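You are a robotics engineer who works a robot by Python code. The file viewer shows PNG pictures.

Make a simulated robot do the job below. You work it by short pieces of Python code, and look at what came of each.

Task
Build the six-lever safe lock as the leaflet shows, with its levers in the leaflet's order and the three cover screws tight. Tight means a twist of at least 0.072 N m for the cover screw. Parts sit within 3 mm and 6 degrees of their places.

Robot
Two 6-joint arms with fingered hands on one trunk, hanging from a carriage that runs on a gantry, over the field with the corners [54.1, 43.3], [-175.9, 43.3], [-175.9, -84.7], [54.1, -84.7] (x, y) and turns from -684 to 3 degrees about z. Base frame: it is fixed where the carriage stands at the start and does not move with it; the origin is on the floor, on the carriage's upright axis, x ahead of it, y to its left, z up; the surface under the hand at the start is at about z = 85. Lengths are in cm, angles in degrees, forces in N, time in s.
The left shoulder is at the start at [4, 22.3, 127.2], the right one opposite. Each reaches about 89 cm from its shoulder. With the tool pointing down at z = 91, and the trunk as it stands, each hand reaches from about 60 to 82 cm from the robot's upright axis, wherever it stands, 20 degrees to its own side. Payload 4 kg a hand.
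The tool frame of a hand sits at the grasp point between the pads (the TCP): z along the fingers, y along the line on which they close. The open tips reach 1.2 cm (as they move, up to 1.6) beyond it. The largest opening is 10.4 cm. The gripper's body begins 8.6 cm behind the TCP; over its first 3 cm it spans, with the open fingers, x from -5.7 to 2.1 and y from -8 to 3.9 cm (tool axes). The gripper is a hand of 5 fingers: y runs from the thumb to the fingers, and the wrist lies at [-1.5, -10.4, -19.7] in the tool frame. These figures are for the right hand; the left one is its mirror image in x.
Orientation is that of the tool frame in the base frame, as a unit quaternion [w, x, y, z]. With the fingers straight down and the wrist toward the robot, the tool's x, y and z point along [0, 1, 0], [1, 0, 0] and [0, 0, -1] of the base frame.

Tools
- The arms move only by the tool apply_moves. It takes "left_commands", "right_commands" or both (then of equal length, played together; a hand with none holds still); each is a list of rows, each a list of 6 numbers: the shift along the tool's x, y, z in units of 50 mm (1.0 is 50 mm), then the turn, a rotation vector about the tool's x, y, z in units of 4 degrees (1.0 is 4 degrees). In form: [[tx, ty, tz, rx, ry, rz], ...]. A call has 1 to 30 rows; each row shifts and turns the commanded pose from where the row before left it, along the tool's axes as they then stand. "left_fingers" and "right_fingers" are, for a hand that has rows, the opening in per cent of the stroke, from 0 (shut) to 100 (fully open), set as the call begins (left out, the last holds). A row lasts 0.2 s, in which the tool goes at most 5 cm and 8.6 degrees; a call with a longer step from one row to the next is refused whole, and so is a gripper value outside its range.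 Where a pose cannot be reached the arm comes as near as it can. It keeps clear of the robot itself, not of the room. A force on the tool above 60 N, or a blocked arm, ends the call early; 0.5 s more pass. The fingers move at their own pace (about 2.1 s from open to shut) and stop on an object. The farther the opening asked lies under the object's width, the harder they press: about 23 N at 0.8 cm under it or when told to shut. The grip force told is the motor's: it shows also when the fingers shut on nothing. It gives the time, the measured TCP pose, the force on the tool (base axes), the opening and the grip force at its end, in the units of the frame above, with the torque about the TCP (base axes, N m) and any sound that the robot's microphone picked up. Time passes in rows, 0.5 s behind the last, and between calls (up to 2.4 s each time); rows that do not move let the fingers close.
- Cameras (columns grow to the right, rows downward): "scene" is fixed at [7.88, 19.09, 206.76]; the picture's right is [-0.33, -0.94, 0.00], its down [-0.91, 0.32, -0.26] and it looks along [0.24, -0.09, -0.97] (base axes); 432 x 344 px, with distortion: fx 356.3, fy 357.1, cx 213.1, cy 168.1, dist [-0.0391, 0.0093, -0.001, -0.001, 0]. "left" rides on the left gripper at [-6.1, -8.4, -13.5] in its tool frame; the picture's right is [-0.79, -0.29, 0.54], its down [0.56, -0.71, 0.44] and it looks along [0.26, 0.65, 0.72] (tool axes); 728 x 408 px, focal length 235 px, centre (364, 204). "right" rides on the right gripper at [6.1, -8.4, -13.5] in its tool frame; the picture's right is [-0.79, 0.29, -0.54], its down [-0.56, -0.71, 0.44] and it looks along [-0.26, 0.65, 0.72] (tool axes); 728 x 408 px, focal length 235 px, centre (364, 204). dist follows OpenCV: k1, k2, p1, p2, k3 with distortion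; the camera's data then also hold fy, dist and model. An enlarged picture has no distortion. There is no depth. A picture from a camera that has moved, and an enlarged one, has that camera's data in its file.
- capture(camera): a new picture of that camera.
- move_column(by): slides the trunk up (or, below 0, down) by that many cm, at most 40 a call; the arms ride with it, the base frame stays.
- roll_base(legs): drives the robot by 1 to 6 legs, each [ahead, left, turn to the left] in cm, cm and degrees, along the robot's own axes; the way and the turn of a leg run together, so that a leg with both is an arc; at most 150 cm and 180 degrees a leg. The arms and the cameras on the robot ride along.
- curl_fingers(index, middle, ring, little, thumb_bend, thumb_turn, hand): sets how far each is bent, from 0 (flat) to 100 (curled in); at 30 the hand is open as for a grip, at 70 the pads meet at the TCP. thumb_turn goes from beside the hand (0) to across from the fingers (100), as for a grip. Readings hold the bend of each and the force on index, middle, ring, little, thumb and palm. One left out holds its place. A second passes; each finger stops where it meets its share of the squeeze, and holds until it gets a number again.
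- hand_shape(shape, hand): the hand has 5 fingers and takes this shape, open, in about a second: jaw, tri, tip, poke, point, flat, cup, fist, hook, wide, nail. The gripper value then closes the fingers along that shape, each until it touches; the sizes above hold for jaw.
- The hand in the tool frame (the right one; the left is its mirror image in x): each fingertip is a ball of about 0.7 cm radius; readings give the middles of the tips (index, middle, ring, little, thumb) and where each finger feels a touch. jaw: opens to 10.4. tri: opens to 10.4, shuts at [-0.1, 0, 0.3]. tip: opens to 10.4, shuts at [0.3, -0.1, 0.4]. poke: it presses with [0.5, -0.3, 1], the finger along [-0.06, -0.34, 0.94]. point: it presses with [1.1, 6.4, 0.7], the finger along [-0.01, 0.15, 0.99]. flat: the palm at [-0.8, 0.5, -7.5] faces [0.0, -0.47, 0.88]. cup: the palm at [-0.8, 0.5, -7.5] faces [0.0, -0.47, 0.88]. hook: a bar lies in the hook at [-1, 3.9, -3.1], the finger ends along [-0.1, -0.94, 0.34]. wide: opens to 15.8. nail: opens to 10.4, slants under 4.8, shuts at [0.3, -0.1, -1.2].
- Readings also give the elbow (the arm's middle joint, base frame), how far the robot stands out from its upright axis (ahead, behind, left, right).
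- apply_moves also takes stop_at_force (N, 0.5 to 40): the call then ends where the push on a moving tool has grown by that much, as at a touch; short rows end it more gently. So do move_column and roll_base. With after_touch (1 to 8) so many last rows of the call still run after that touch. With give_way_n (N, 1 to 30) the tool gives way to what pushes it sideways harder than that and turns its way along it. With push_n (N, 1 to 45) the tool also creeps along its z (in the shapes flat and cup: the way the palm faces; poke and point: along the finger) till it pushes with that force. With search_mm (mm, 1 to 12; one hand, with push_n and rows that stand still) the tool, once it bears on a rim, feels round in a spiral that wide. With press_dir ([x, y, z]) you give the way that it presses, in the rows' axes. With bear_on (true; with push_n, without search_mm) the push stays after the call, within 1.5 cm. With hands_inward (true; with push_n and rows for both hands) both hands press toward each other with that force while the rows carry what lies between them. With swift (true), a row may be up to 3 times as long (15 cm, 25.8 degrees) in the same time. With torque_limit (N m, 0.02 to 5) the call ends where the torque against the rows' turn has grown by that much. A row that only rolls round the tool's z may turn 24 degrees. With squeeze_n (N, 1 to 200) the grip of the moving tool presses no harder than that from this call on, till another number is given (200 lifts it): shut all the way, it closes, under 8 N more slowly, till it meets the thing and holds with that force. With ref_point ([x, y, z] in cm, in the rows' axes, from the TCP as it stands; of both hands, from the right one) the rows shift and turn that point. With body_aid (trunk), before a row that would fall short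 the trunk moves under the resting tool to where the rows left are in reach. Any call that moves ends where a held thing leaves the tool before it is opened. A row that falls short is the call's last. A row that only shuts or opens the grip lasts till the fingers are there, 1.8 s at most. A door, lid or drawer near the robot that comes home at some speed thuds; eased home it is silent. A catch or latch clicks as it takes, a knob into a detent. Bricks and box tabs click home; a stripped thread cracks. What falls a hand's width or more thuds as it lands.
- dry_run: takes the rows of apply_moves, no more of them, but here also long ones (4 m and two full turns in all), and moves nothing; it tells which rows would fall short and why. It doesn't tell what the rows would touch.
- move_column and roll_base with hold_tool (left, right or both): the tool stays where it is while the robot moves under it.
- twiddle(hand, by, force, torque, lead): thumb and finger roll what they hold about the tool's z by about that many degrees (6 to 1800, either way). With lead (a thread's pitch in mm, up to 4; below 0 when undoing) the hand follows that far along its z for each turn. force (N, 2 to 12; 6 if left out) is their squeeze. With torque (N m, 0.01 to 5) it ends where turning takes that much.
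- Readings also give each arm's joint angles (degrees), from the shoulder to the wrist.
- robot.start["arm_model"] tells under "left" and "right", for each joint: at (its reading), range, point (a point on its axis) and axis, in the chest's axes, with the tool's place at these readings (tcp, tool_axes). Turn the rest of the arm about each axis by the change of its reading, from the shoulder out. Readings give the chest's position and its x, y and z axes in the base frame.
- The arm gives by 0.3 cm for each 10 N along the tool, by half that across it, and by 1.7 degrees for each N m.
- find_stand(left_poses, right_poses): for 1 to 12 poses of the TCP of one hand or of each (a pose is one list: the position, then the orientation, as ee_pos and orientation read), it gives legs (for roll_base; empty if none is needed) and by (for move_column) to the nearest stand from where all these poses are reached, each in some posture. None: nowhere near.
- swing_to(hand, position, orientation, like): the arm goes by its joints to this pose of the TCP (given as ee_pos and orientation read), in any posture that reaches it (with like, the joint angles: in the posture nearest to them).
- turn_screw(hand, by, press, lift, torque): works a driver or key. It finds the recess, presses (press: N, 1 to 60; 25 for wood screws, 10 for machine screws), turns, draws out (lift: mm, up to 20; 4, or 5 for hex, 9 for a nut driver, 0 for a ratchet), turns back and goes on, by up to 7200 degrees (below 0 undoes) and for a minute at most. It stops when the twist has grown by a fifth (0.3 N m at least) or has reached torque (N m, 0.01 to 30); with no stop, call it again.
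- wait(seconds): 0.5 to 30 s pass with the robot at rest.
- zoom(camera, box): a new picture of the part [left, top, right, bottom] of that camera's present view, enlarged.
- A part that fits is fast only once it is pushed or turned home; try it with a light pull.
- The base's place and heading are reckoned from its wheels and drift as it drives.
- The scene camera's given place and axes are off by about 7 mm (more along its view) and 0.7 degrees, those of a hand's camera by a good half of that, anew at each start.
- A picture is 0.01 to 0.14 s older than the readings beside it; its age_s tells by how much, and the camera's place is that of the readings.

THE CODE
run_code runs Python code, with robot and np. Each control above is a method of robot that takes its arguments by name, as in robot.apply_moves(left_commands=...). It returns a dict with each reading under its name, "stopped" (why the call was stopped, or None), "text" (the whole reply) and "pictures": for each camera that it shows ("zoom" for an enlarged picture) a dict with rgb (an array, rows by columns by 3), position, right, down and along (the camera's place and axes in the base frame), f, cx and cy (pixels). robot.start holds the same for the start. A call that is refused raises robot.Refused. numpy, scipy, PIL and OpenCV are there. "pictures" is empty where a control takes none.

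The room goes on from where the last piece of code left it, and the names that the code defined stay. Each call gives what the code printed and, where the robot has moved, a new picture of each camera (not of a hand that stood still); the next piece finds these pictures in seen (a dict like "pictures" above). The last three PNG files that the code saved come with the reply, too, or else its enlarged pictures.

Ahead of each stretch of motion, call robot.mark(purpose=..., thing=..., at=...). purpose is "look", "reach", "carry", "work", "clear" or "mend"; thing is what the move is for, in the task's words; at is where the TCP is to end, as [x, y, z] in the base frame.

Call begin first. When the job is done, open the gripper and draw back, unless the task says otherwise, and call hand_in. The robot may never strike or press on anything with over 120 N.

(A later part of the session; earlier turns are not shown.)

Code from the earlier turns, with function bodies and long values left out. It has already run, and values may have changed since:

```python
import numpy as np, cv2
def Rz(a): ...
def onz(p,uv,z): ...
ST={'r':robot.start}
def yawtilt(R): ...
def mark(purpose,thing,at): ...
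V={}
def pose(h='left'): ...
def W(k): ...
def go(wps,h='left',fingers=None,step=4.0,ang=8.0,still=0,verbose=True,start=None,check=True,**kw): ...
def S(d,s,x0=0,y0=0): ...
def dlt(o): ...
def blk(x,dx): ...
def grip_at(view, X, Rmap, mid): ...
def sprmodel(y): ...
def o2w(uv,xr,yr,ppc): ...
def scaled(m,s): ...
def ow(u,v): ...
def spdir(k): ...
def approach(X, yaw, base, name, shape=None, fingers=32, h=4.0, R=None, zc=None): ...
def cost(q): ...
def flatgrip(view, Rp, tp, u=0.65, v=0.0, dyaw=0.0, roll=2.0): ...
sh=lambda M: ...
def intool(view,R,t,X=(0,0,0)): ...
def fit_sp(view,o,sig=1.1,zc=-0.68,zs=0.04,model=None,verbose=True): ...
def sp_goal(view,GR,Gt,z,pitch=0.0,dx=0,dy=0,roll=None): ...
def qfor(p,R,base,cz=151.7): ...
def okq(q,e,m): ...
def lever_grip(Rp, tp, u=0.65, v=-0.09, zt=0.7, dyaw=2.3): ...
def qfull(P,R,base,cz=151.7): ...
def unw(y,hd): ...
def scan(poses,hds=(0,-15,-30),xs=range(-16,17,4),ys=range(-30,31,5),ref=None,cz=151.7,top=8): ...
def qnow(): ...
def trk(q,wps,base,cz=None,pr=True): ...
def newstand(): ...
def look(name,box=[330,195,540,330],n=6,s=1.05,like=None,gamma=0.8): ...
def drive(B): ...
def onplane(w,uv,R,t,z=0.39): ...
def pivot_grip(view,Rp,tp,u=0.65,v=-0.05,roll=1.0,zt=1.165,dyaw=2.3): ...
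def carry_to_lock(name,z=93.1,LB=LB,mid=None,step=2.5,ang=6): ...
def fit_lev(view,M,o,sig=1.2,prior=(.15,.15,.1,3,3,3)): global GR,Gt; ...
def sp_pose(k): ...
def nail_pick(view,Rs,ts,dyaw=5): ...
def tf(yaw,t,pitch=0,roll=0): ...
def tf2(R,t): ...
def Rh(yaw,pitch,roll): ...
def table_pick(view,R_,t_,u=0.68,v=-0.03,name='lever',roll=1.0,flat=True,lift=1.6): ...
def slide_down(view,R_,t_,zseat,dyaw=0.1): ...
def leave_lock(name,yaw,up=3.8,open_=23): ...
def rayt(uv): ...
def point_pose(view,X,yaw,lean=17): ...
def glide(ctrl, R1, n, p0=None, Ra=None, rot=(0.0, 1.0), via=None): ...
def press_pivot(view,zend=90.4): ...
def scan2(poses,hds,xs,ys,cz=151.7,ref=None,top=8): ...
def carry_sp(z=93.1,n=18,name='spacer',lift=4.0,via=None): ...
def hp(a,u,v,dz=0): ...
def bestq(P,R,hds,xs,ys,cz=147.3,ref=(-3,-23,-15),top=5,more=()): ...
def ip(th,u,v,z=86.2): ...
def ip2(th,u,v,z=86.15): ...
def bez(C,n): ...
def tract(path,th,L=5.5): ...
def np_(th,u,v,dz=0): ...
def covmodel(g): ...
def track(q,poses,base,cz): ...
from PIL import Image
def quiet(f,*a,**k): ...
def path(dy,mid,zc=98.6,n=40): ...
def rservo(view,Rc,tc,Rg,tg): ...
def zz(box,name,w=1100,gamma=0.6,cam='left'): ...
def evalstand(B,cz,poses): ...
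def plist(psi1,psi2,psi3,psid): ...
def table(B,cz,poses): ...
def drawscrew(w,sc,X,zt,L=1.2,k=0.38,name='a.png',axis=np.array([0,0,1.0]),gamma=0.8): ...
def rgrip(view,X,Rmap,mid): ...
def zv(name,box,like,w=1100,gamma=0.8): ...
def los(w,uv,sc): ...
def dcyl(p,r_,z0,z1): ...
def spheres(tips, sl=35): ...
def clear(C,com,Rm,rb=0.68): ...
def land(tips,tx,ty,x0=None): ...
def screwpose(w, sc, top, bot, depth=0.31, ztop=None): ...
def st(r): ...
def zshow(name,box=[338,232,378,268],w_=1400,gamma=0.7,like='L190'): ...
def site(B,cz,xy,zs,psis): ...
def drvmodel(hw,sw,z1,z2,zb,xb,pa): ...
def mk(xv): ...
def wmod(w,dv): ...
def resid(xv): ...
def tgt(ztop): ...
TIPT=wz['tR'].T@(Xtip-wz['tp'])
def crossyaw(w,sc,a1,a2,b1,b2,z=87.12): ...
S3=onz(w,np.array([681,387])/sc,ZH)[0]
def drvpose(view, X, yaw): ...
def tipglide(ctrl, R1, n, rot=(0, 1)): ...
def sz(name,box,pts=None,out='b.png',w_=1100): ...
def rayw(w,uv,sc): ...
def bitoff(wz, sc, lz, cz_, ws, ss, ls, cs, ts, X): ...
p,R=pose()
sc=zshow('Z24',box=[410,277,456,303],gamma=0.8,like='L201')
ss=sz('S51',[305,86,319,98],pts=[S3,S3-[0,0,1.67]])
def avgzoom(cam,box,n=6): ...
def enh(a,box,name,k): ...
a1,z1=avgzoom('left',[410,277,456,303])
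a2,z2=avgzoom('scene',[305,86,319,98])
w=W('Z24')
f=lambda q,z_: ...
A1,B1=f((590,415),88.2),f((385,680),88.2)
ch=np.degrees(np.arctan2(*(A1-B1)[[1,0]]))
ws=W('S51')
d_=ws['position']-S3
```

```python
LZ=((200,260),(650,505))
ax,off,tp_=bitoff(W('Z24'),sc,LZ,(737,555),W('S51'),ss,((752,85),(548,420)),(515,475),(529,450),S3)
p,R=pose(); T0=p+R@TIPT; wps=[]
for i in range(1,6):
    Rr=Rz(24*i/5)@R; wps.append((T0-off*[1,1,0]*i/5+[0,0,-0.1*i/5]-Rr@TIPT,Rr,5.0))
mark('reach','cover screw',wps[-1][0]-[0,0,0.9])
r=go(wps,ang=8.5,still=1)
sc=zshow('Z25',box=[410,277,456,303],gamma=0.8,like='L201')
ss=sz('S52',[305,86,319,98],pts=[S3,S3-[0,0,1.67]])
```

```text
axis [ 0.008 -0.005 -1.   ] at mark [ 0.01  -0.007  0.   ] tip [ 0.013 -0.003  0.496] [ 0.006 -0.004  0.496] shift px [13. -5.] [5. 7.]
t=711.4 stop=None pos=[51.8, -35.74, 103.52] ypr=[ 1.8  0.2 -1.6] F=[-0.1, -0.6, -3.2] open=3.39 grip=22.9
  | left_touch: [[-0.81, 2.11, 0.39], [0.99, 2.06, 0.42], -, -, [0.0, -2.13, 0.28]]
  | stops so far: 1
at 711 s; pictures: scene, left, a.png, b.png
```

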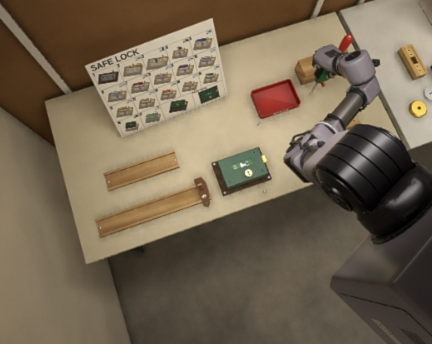

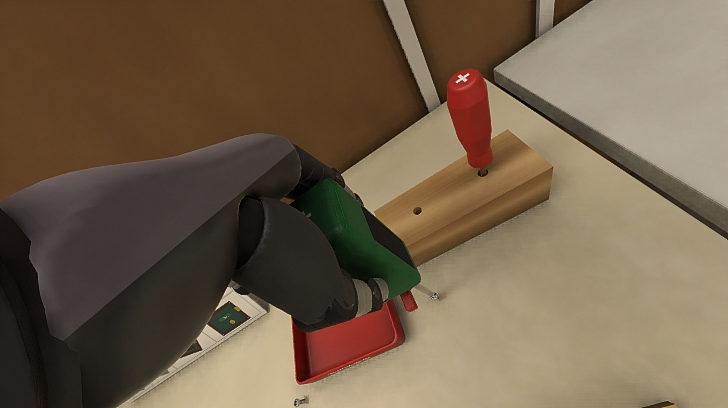

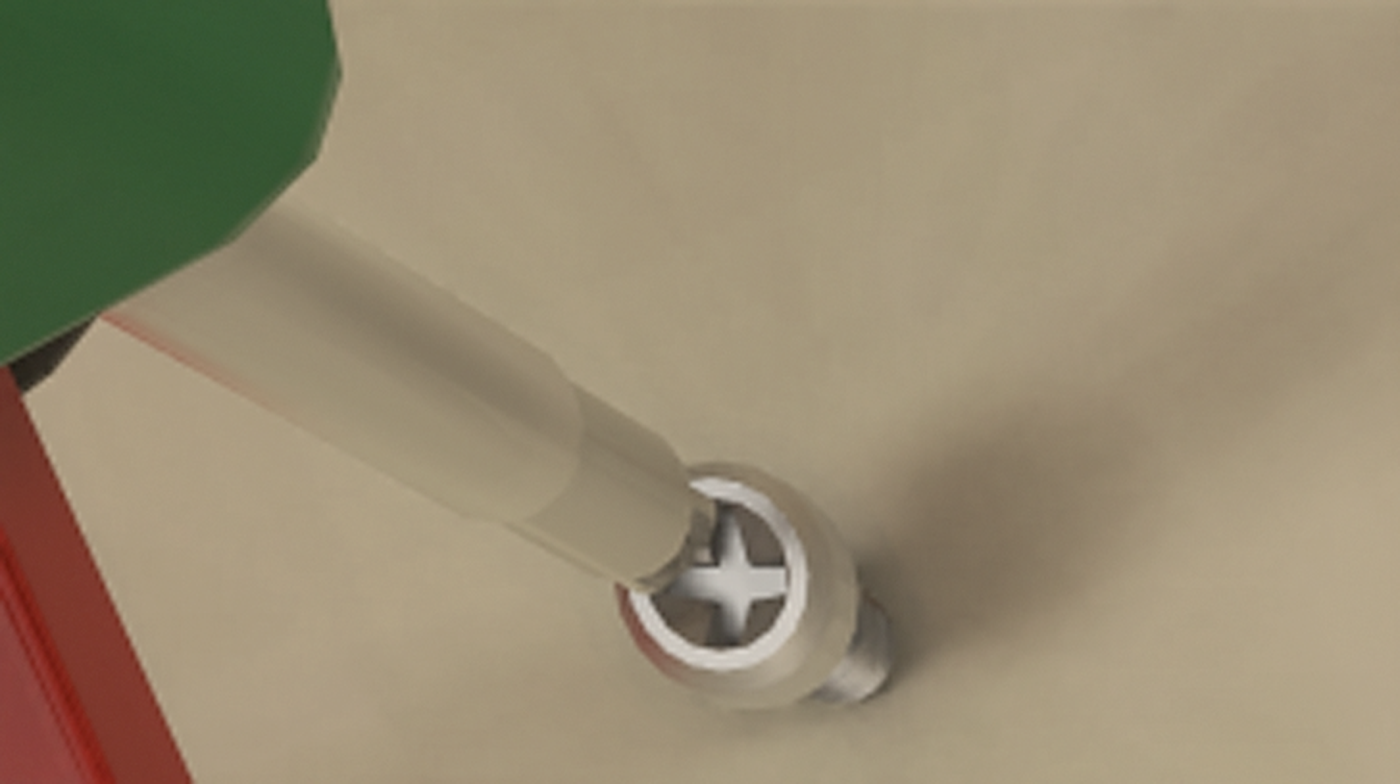

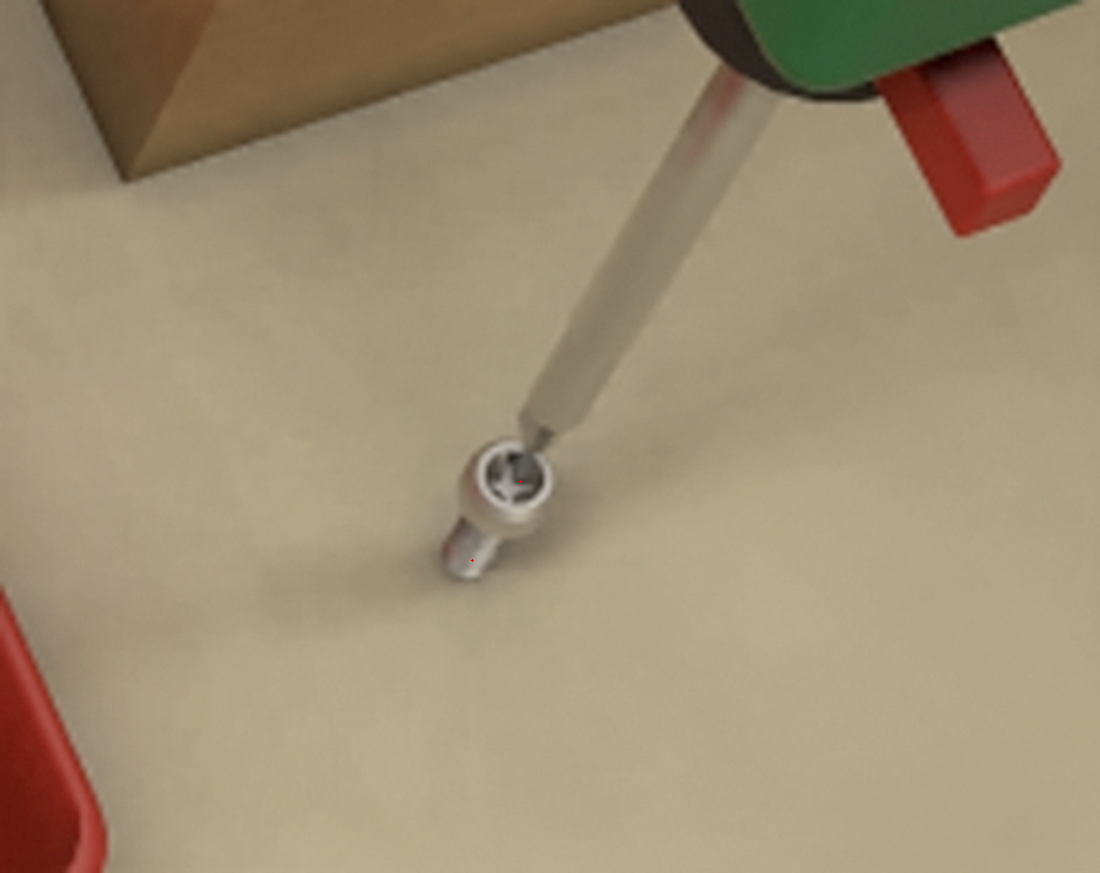

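```python
ax,off,tp_=bitoff(W('Z25'),sc,LZ,(716,573),W('S52'),ss,((752,85),(549,420)),(515,475),(530,450),S3)
p,R=pose()
r=go([(p-off*[1,1,0]+[0,0,-0.2],R,0.1),(p-off*[1,1,0]+[0,0,-1.3],R,0.06)],stop_at_force=4.0); print(pose()[0]-p, r['left_wrist_torque'])
sc=zshow('Z26',box=[410,277,456,303],gamma=0.8,like='L201')
ss=sz('S53',[305,86,319,98],pts=[S3,S3-[0,0,1.67]])
```

```text
axis [ 0.005 -0.003 -1.   ] at mark [ 0.064 -0.09   0.   ] tip [ 0.067 -0.084  0.338] [ 0.062 -0.089  0.338] shift px [78. 13.] [5. 7.]
t=715.7 stop=stopped in row 19 (left hand): the force on the tool changed by as much as was asked; the commanded pose now lies on the row's line, as far along as the tool got pos=[51.93, -35.61, 102.66] ypr=[ 1.6  0.2 -1.6] F=[0.4, -0.9, -1.8] open=3.39 grip=23.1
  | left_touch: [[-0.8, 2.08, 0.44], [0.97, 2.1, 0.4], -, -, [-0.03, -2.13, 0.28]]
  | stops so far: 1
  | stopped in row 19 (left hand): the force on the tool changed by as much as was asked; the commanded pose now lies on the row's line, as far along as the tool got
[-0.123 -0.041 -0.967] [-0.03, -0.01, 0.01]
at 716 s; pictures: scene, left, a.png, b.png
```

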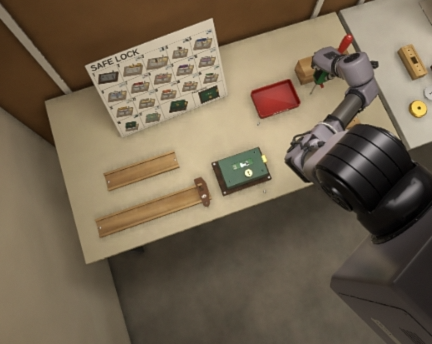

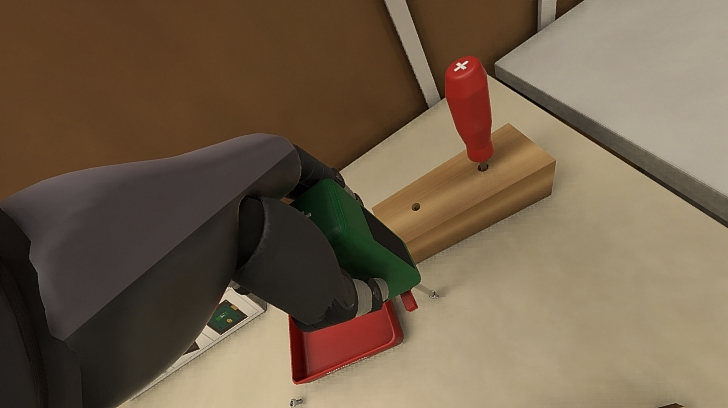

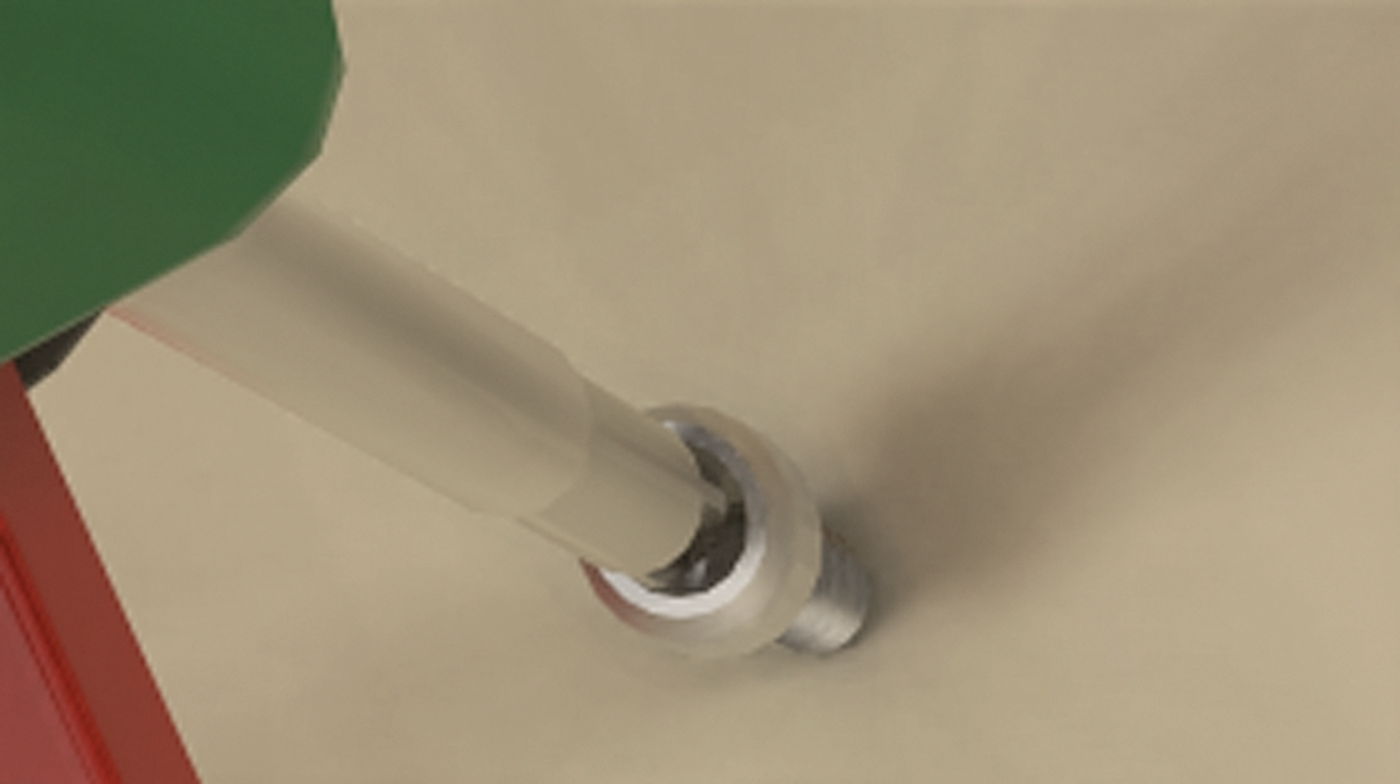

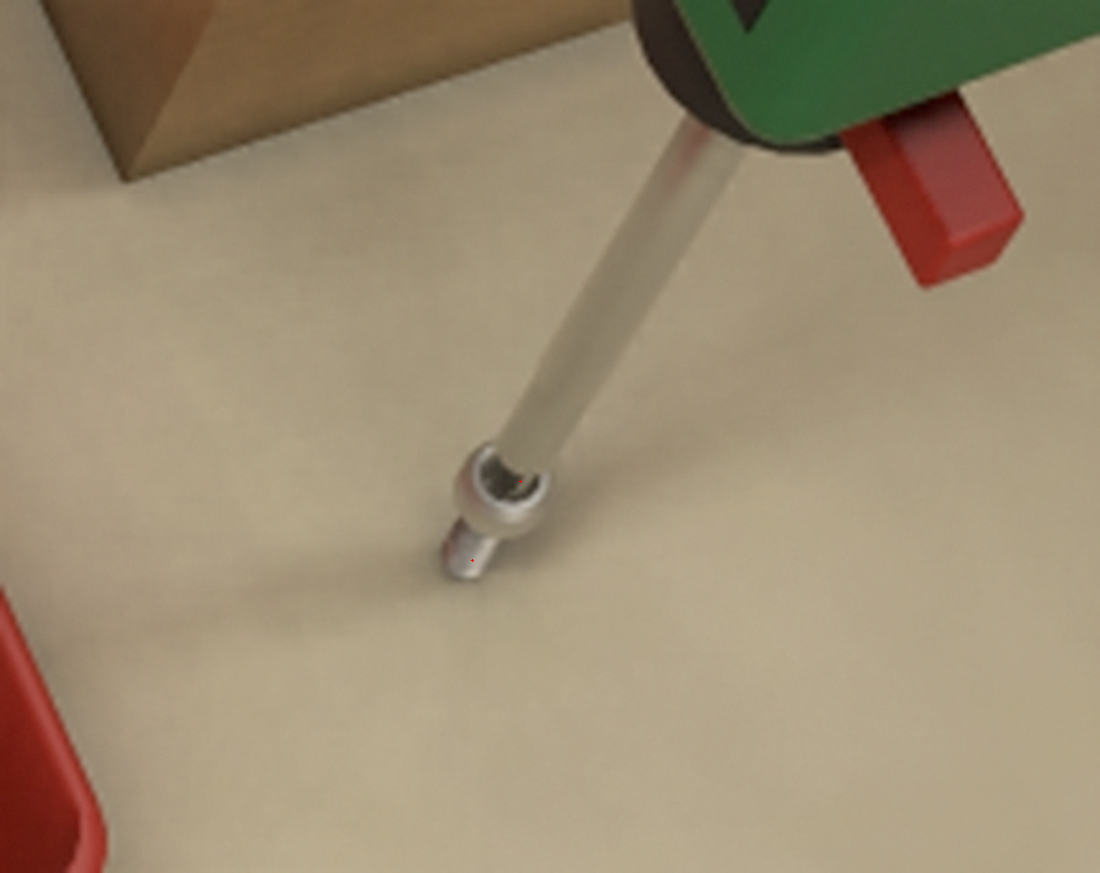

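```python
p,R=pose()
mark('carry','cover screw',p+[0,0,1.2])
r=go([(p+[0,0,0.4],R,0.1),(p+[0,0,1.1],R,0.24)],still=1)
sc=zshow('Z27',box=[410,277,456,303],gamma=0.8,like='L201')
ss=sz('S54',[305,86,319,98],pts=[S3,S3-[0,0,1.67]])
```

```text
t=717.4 stop=None pos=[51.79, -35.68, 103.66] ypr=[ 1.6  0.2 -1.6] F=[-0.2, 0.4, -3.2] open=3.39 grip=23.3
  | left_touch: [[-0.84, 2.07, 0.41], [1.01, 2.17, 0.41], -, -, [-0.07, -2.1, 0.3]]
  | stops so far: 1
at 717 s; pictures: scene, left, a.png, b.png
```

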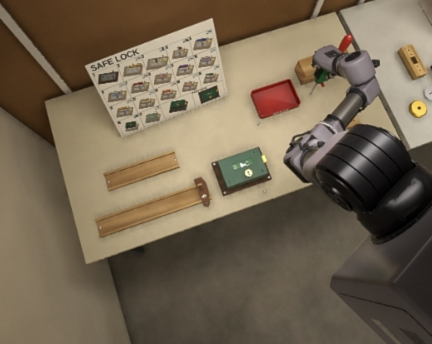

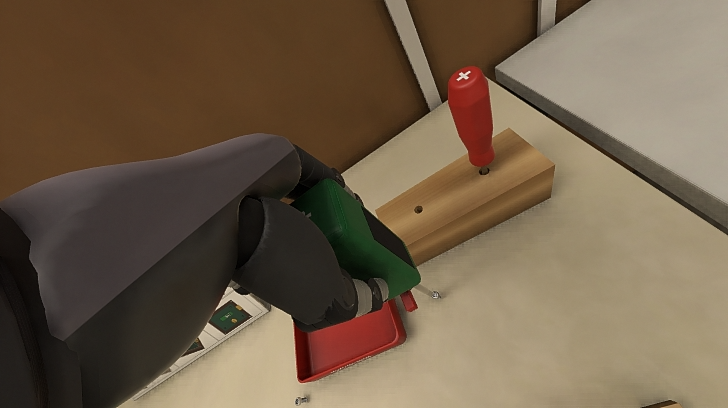

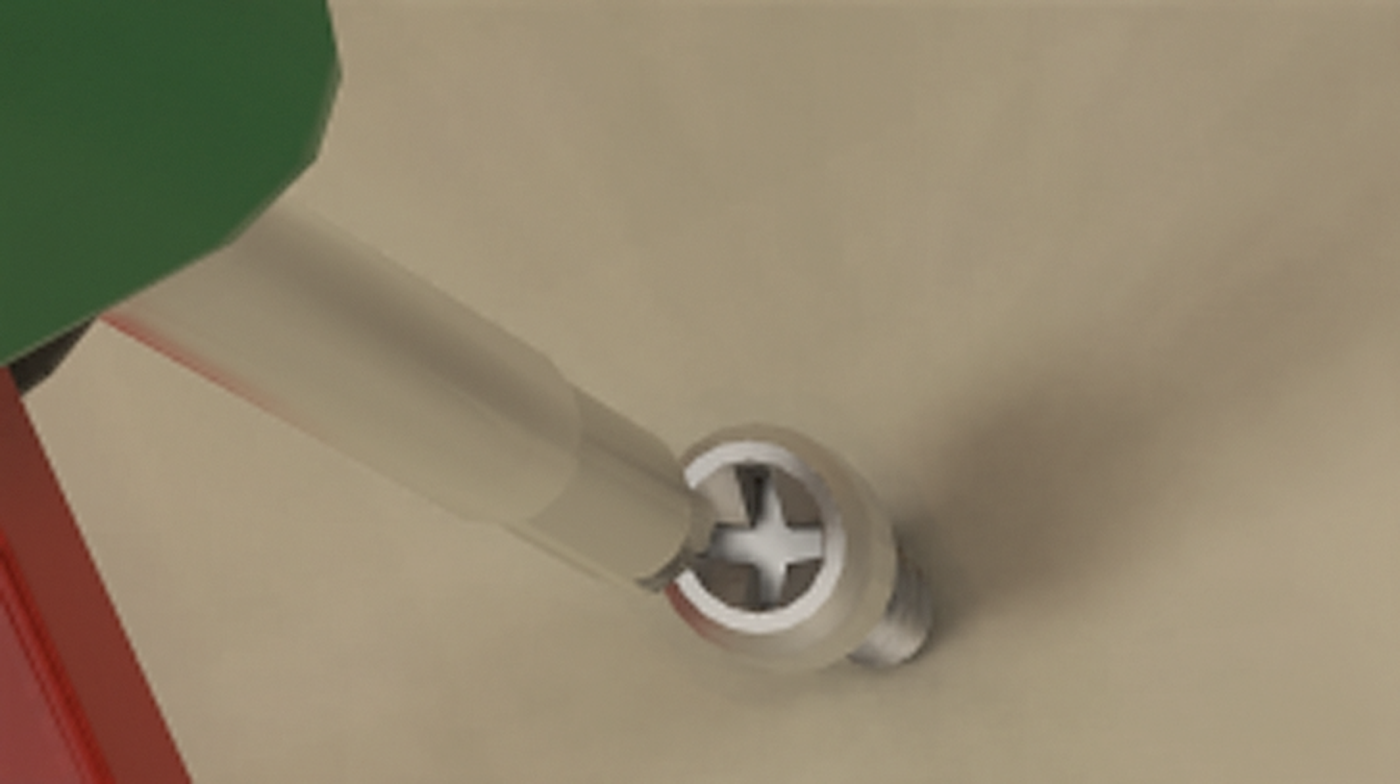

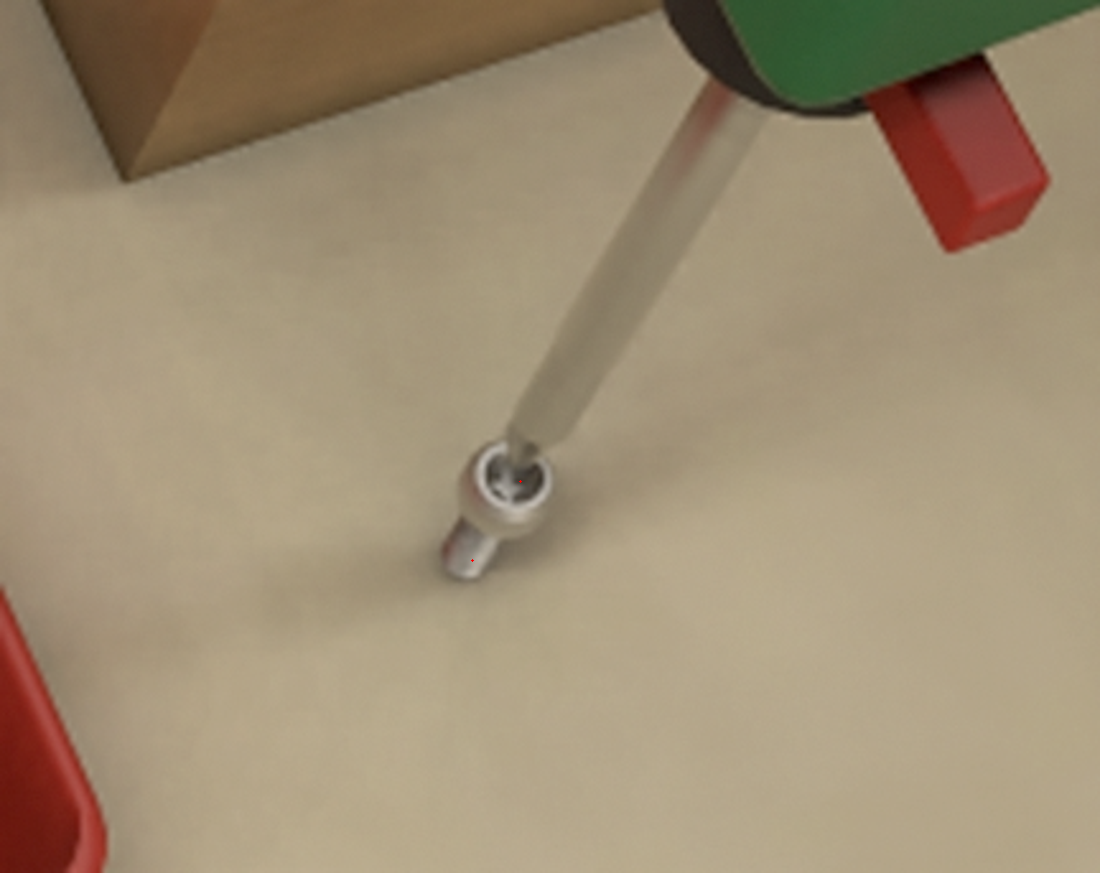

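```python
ax,off,tp_=bitoff(W('Z27'),sc,LZ,(755,537),W('S54'),ss,((738,100),(536,432)),(515,475),(519,462),S3)
p,R=pose()
mark('reach','cover screw',p-[0,0,1.0])
P1=p-off*[1,1,0]*0.85
r=go([(P1+[0,0,-0.25],R,0.1),(P1+[0,0,-1.3],R,0.07)],stop_at_force=2.0); print(pose()[0]-p)
sc=zshow('Z28',box=[410,277,456,303],gamma=0.8,like='L201')
ss=sz('S55',[305,86,319,98],pts=[S3,S3-[0,0,1.67]])
```

```text
axis [ 0.004  0.    -1.   ] at mark [-0.021  0.094  0.   ] tip [-0.03   0.087  0.387] [-0.022  0.094  0.387] shift px [48. 57.] [5. 7.]
t=721.4 stop=stopped in row 17 (left hand): the force on the tool changed by as much as was asked; the commanded pose now lies on the row's line, as far along as the tool got pos=[51.82, -35.92, 102.61] ypr=[ 1.6  0.  -1.6] F=[0.1, -0.9, -2.6] open=3.39 grip=23.2
  | left_touch: [[-0.8, 2.19, 0.42], [0.99, 2.08, 0.5], -, -, [-0.07, -1.98, 0.36]]
  | stops so far: 1
  | stopped in row 17 (left hand): the force on the tool changed by as much as was asked; the commanded pose now lies on the row's line, as far along as the tool got
[-0.221 -0.187 -0.96 ]
at 721 s; pictures: scene, left, a.png, b.png
```

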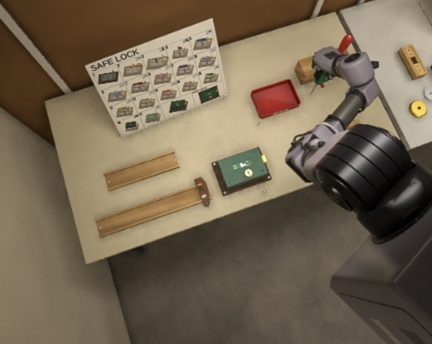

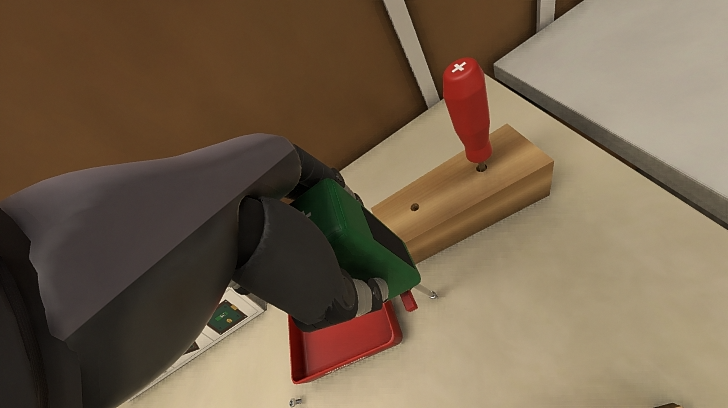

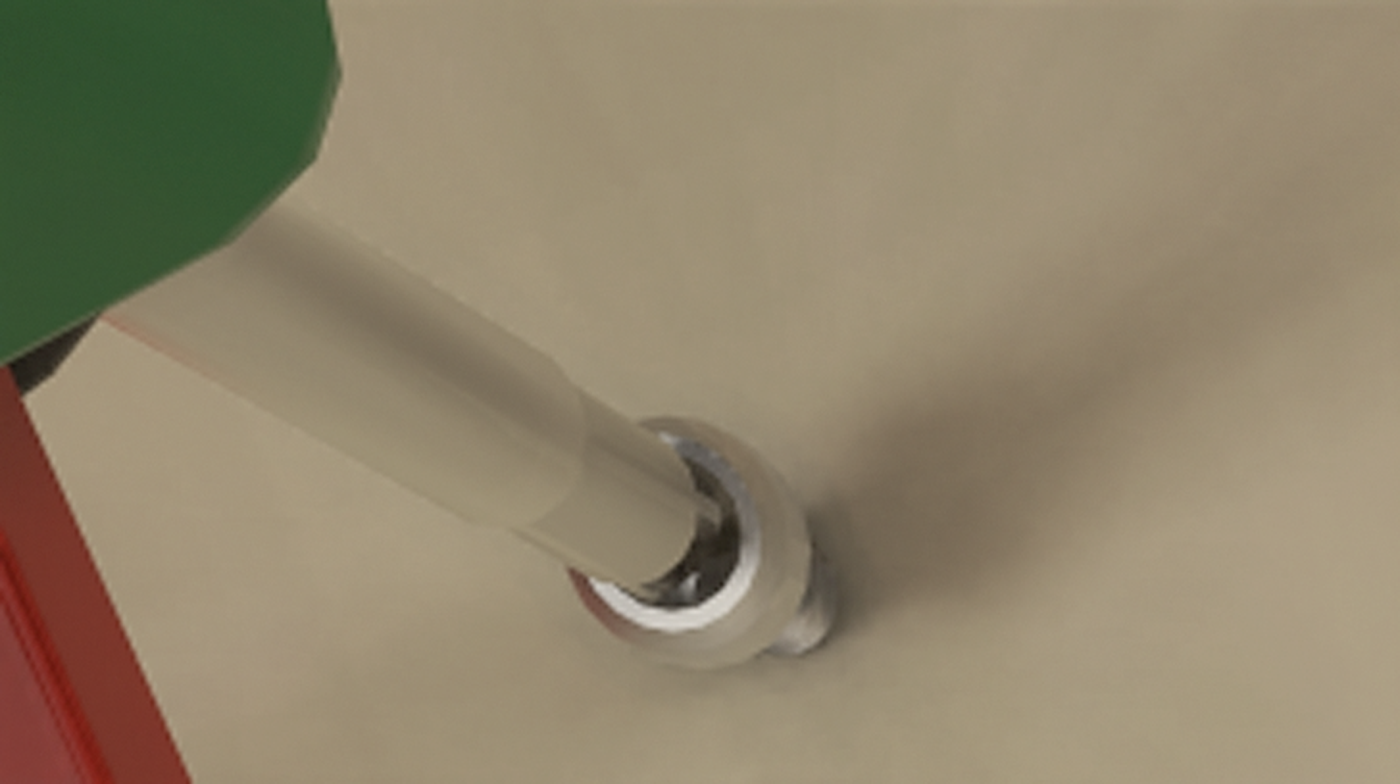

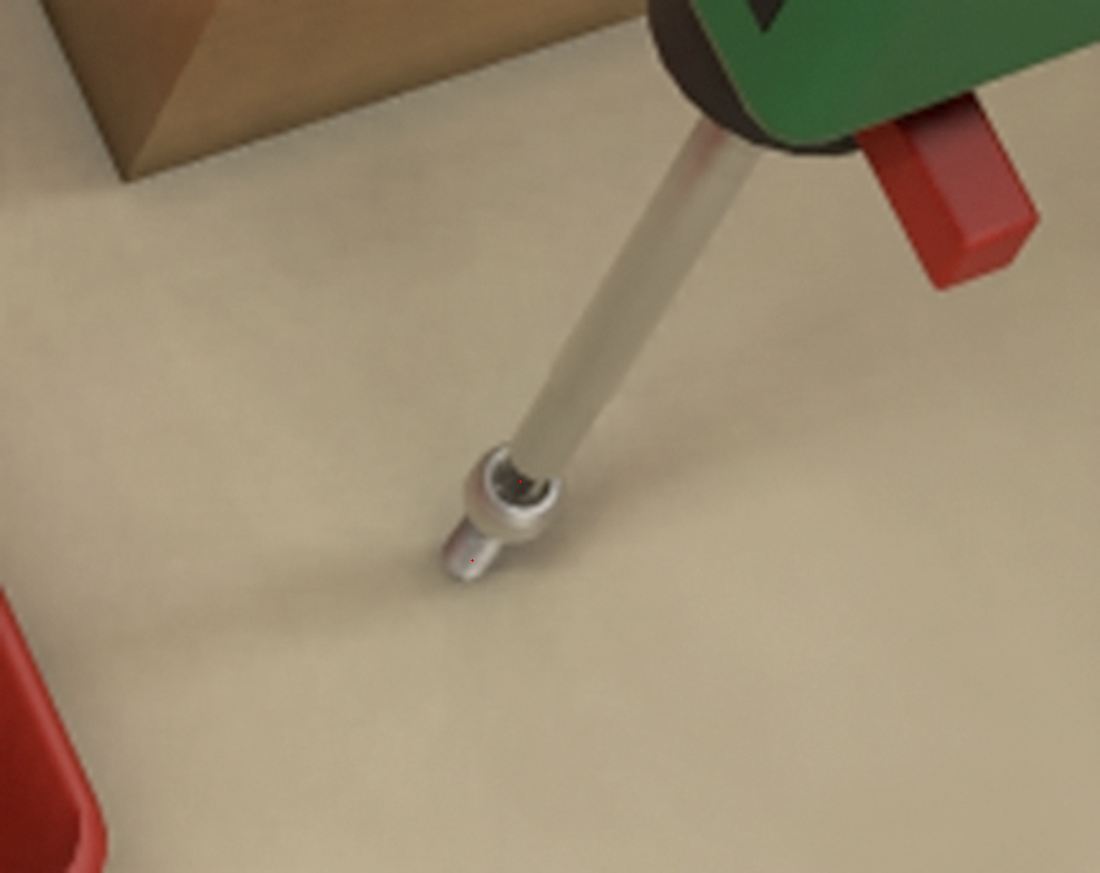

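```python
import inspect
p,R=pose(); print(p, yawtilt(R)); r=ST['r']; print({k:r[k] for k in r if k not in ('text','pictures')})
sc=zshow('Z29',[404,271,462,311],like='L201'); ss=sz('S56',[303,84,321,100],pts=[np.array([S3[0],S3[1],87.12])])
```

```text
[ 51.775 -35.831 102.75 ] [ 1.607  0.17  -1.494]
{'stopped': "stopped in row 17 (left hand): the force on the tool changed by as much as was asked; the commanded pose now lies on the row's line, as far along as the tool got", 'clock': 721.4, 'left_ee_pos': [51.82, -35.92, 102.61], 'left_orientation': [0.01, 0.697, 0.717, -0.01], 'left_ft_force': [0.1, -0.9, -2.6], 'left_wrist_torque': [0.01, -0.02, -0.01], 'left_opening': 3.39, 'left_grip_force': 23.2, 'left_shape': 'tri', 'left_bend': [56.0, 56.0, 100.0, 100.0, 57.0, 100.0], 'left_finger forces': [11.1, 9.4, 0.2, 0.0, 20.4, 0.0], 'left_fingertips': [[-0.8, 2.64, 0.41], [1.05, 2.58, 0.47], [2.69, -0.34, -6.63], [4.34, -0.73, -7.09], [0.05, -2.5, 0.29]], 'left_touch': [[-0.8, 2.19, 0.42], [0.99, 2.08, 0.5], None, None, [-0.07, -1.98, 0.36]], 'left_joint angles': [10.7, 10.4, 0.0, 68.8, -25.0, -64.5, 74.5], 'left_elbow': [21.77, -9.75, 127.23], 'right_ee_pos': [-21.77, -63.92, 126.67], 'right_orientation': [0.061, 0.977, -0.043, -0.197], 'right_ft_force': [-0.5, -0.7, -0.5], 'right_wrist_torque': [-0.02, 0.0, -0.02], 'right_opening': 10.36, 'right_grip_force': 0.0, 'right_shape': 'jaw', 'right_bend': [30.0, 30.0, 30.0, 30.0, 30.0, 98.0], 'right_finger forces': [0.0, 0.1, 0.0, 0.0, 0.0, 0.1], 'right_fingertips': [[1.01, 5.8, 0.31], [-1.08, 5.94, 0.36], [-3.07, 5.89, 0.0], [-5.48, 5.53, -1.79], [-0.04, -5.86, 0.21]], 'right_joint angles': [4.9, 17.2, 0.0, 132.0, 157.4, 104.6, -166.5], 'right_elbow': [-35.04, -33.0, 127.45], "left joints allow a turn about the tool's z of": [140.0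, -70.0], 'trunk travel left (down, up)': [-77.2, 2.8], 'robot x, y, heading': [-9.78, -10.07, -64.7], 'stands out': [53.0, 9.4, 51.3, 40.8], 'chest position': [-9.81, -10.23, 159.86], 'chest axes': [[0.4239, -0.9057, -0.0001], [0.9057, 0.4239, -0.0001], [0.0001, -0.0001, 1.0]], 'stops so far': 1, 'stopped in row 17 (left hand)': "the force on the tool changed by as much as was asked; the commanded pose now lies on the row's line, as far along as the tool got"}
at 721 s; pictures: a.png, b.png
```

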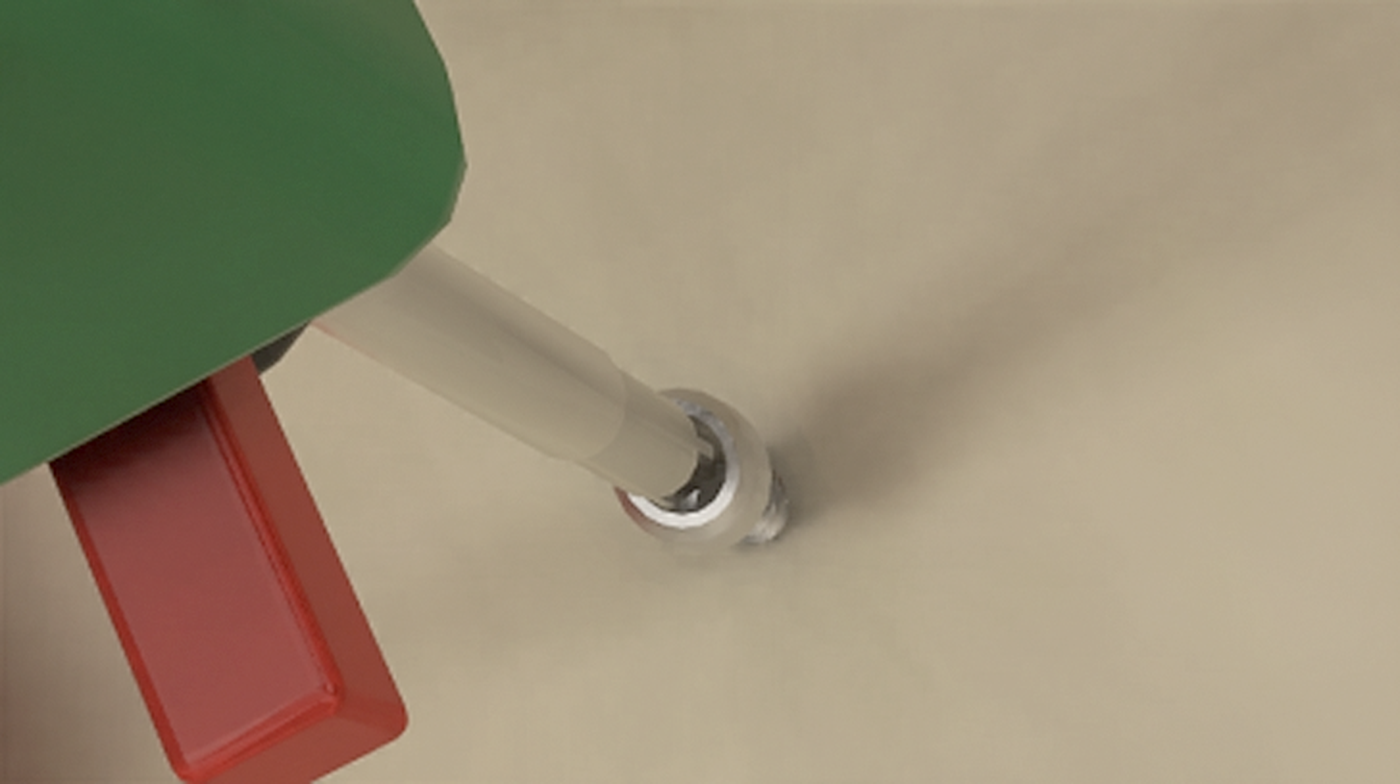

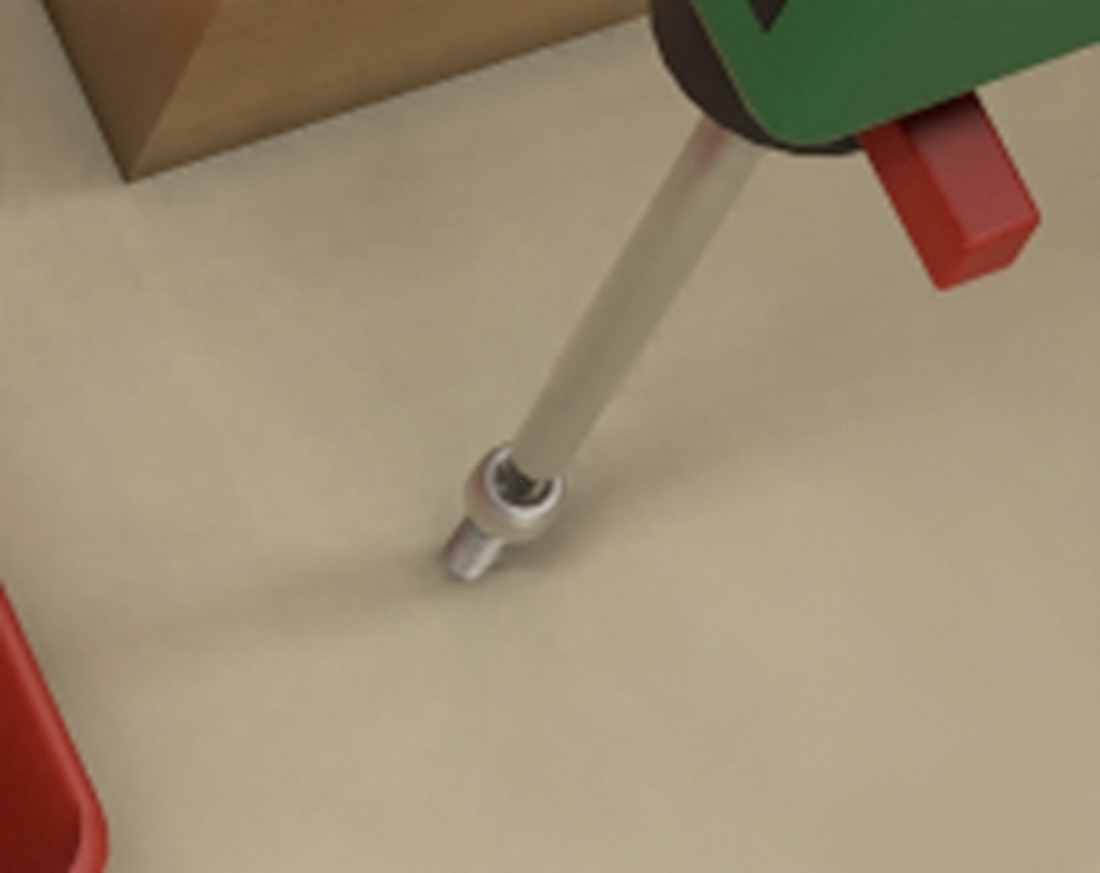

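```python
c=robot.capture(camera='scene')['pictures']['scene']; Image.fromarray(c['rgb']).resize((1296,1032),Image.LANCZOS).save('a.png')
```

```text
at 721 s; pictures: a.png
```

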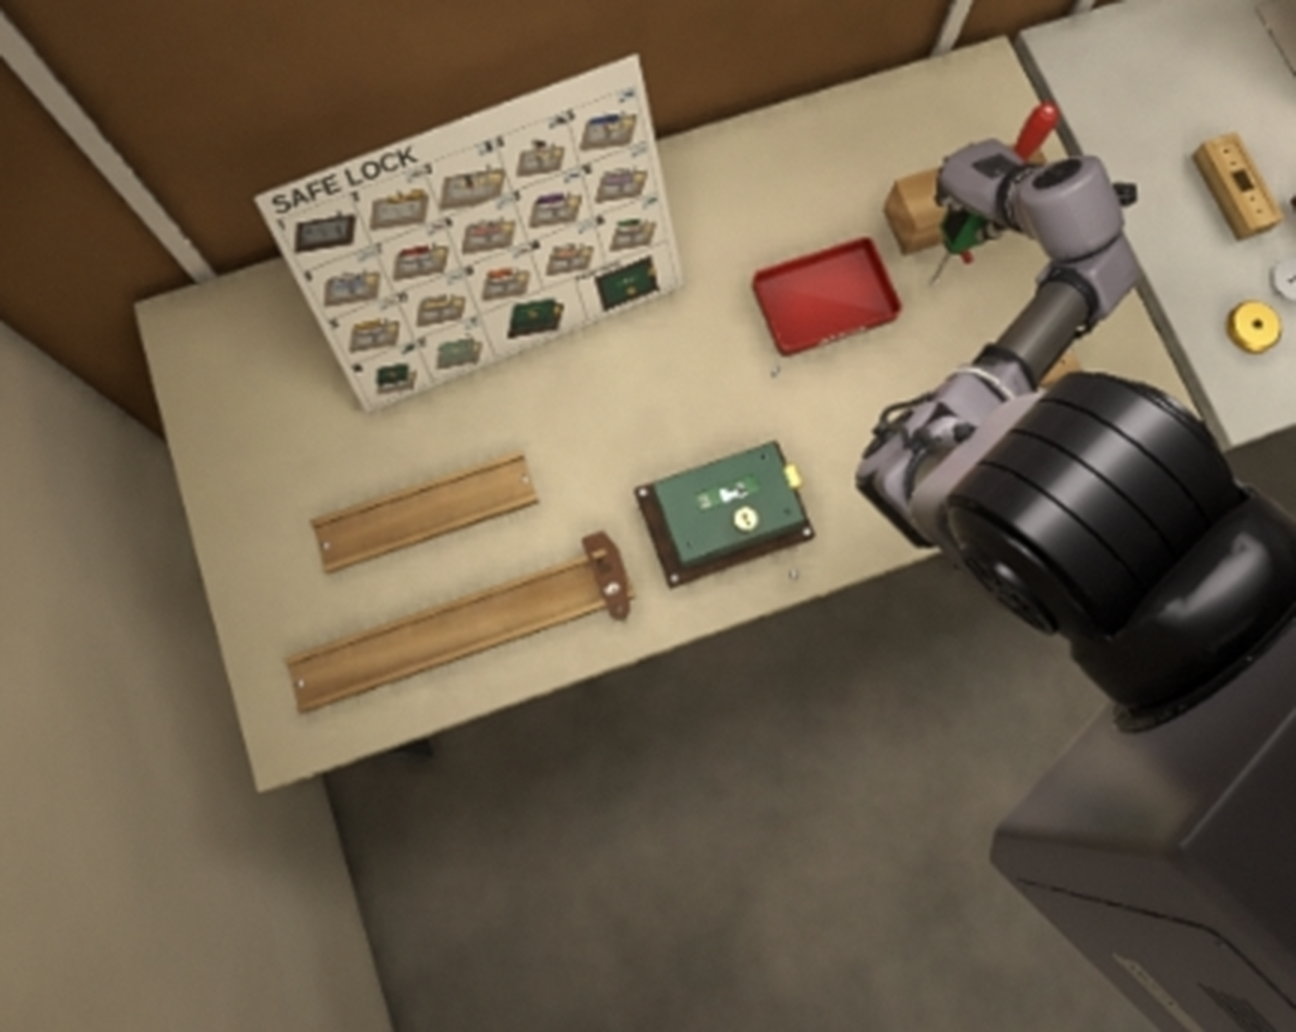

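```python
z=robot.zoom(camera='scene',box=[130,95,200,135])['pictures']['zoom']; Image.fromarray(z['rgb']).resize((1400,800),Image.LANCZOS).save('a.png')
z=robot.zoom(camera='scene',box=[170,75,232,118])['pictures']['zoom']; Image.fromarray(z['rgb']).resize((1240,860),Image.LANCZOS).save('b.png')
```

```text
at 721 s; pictures: a.png, b.png
```

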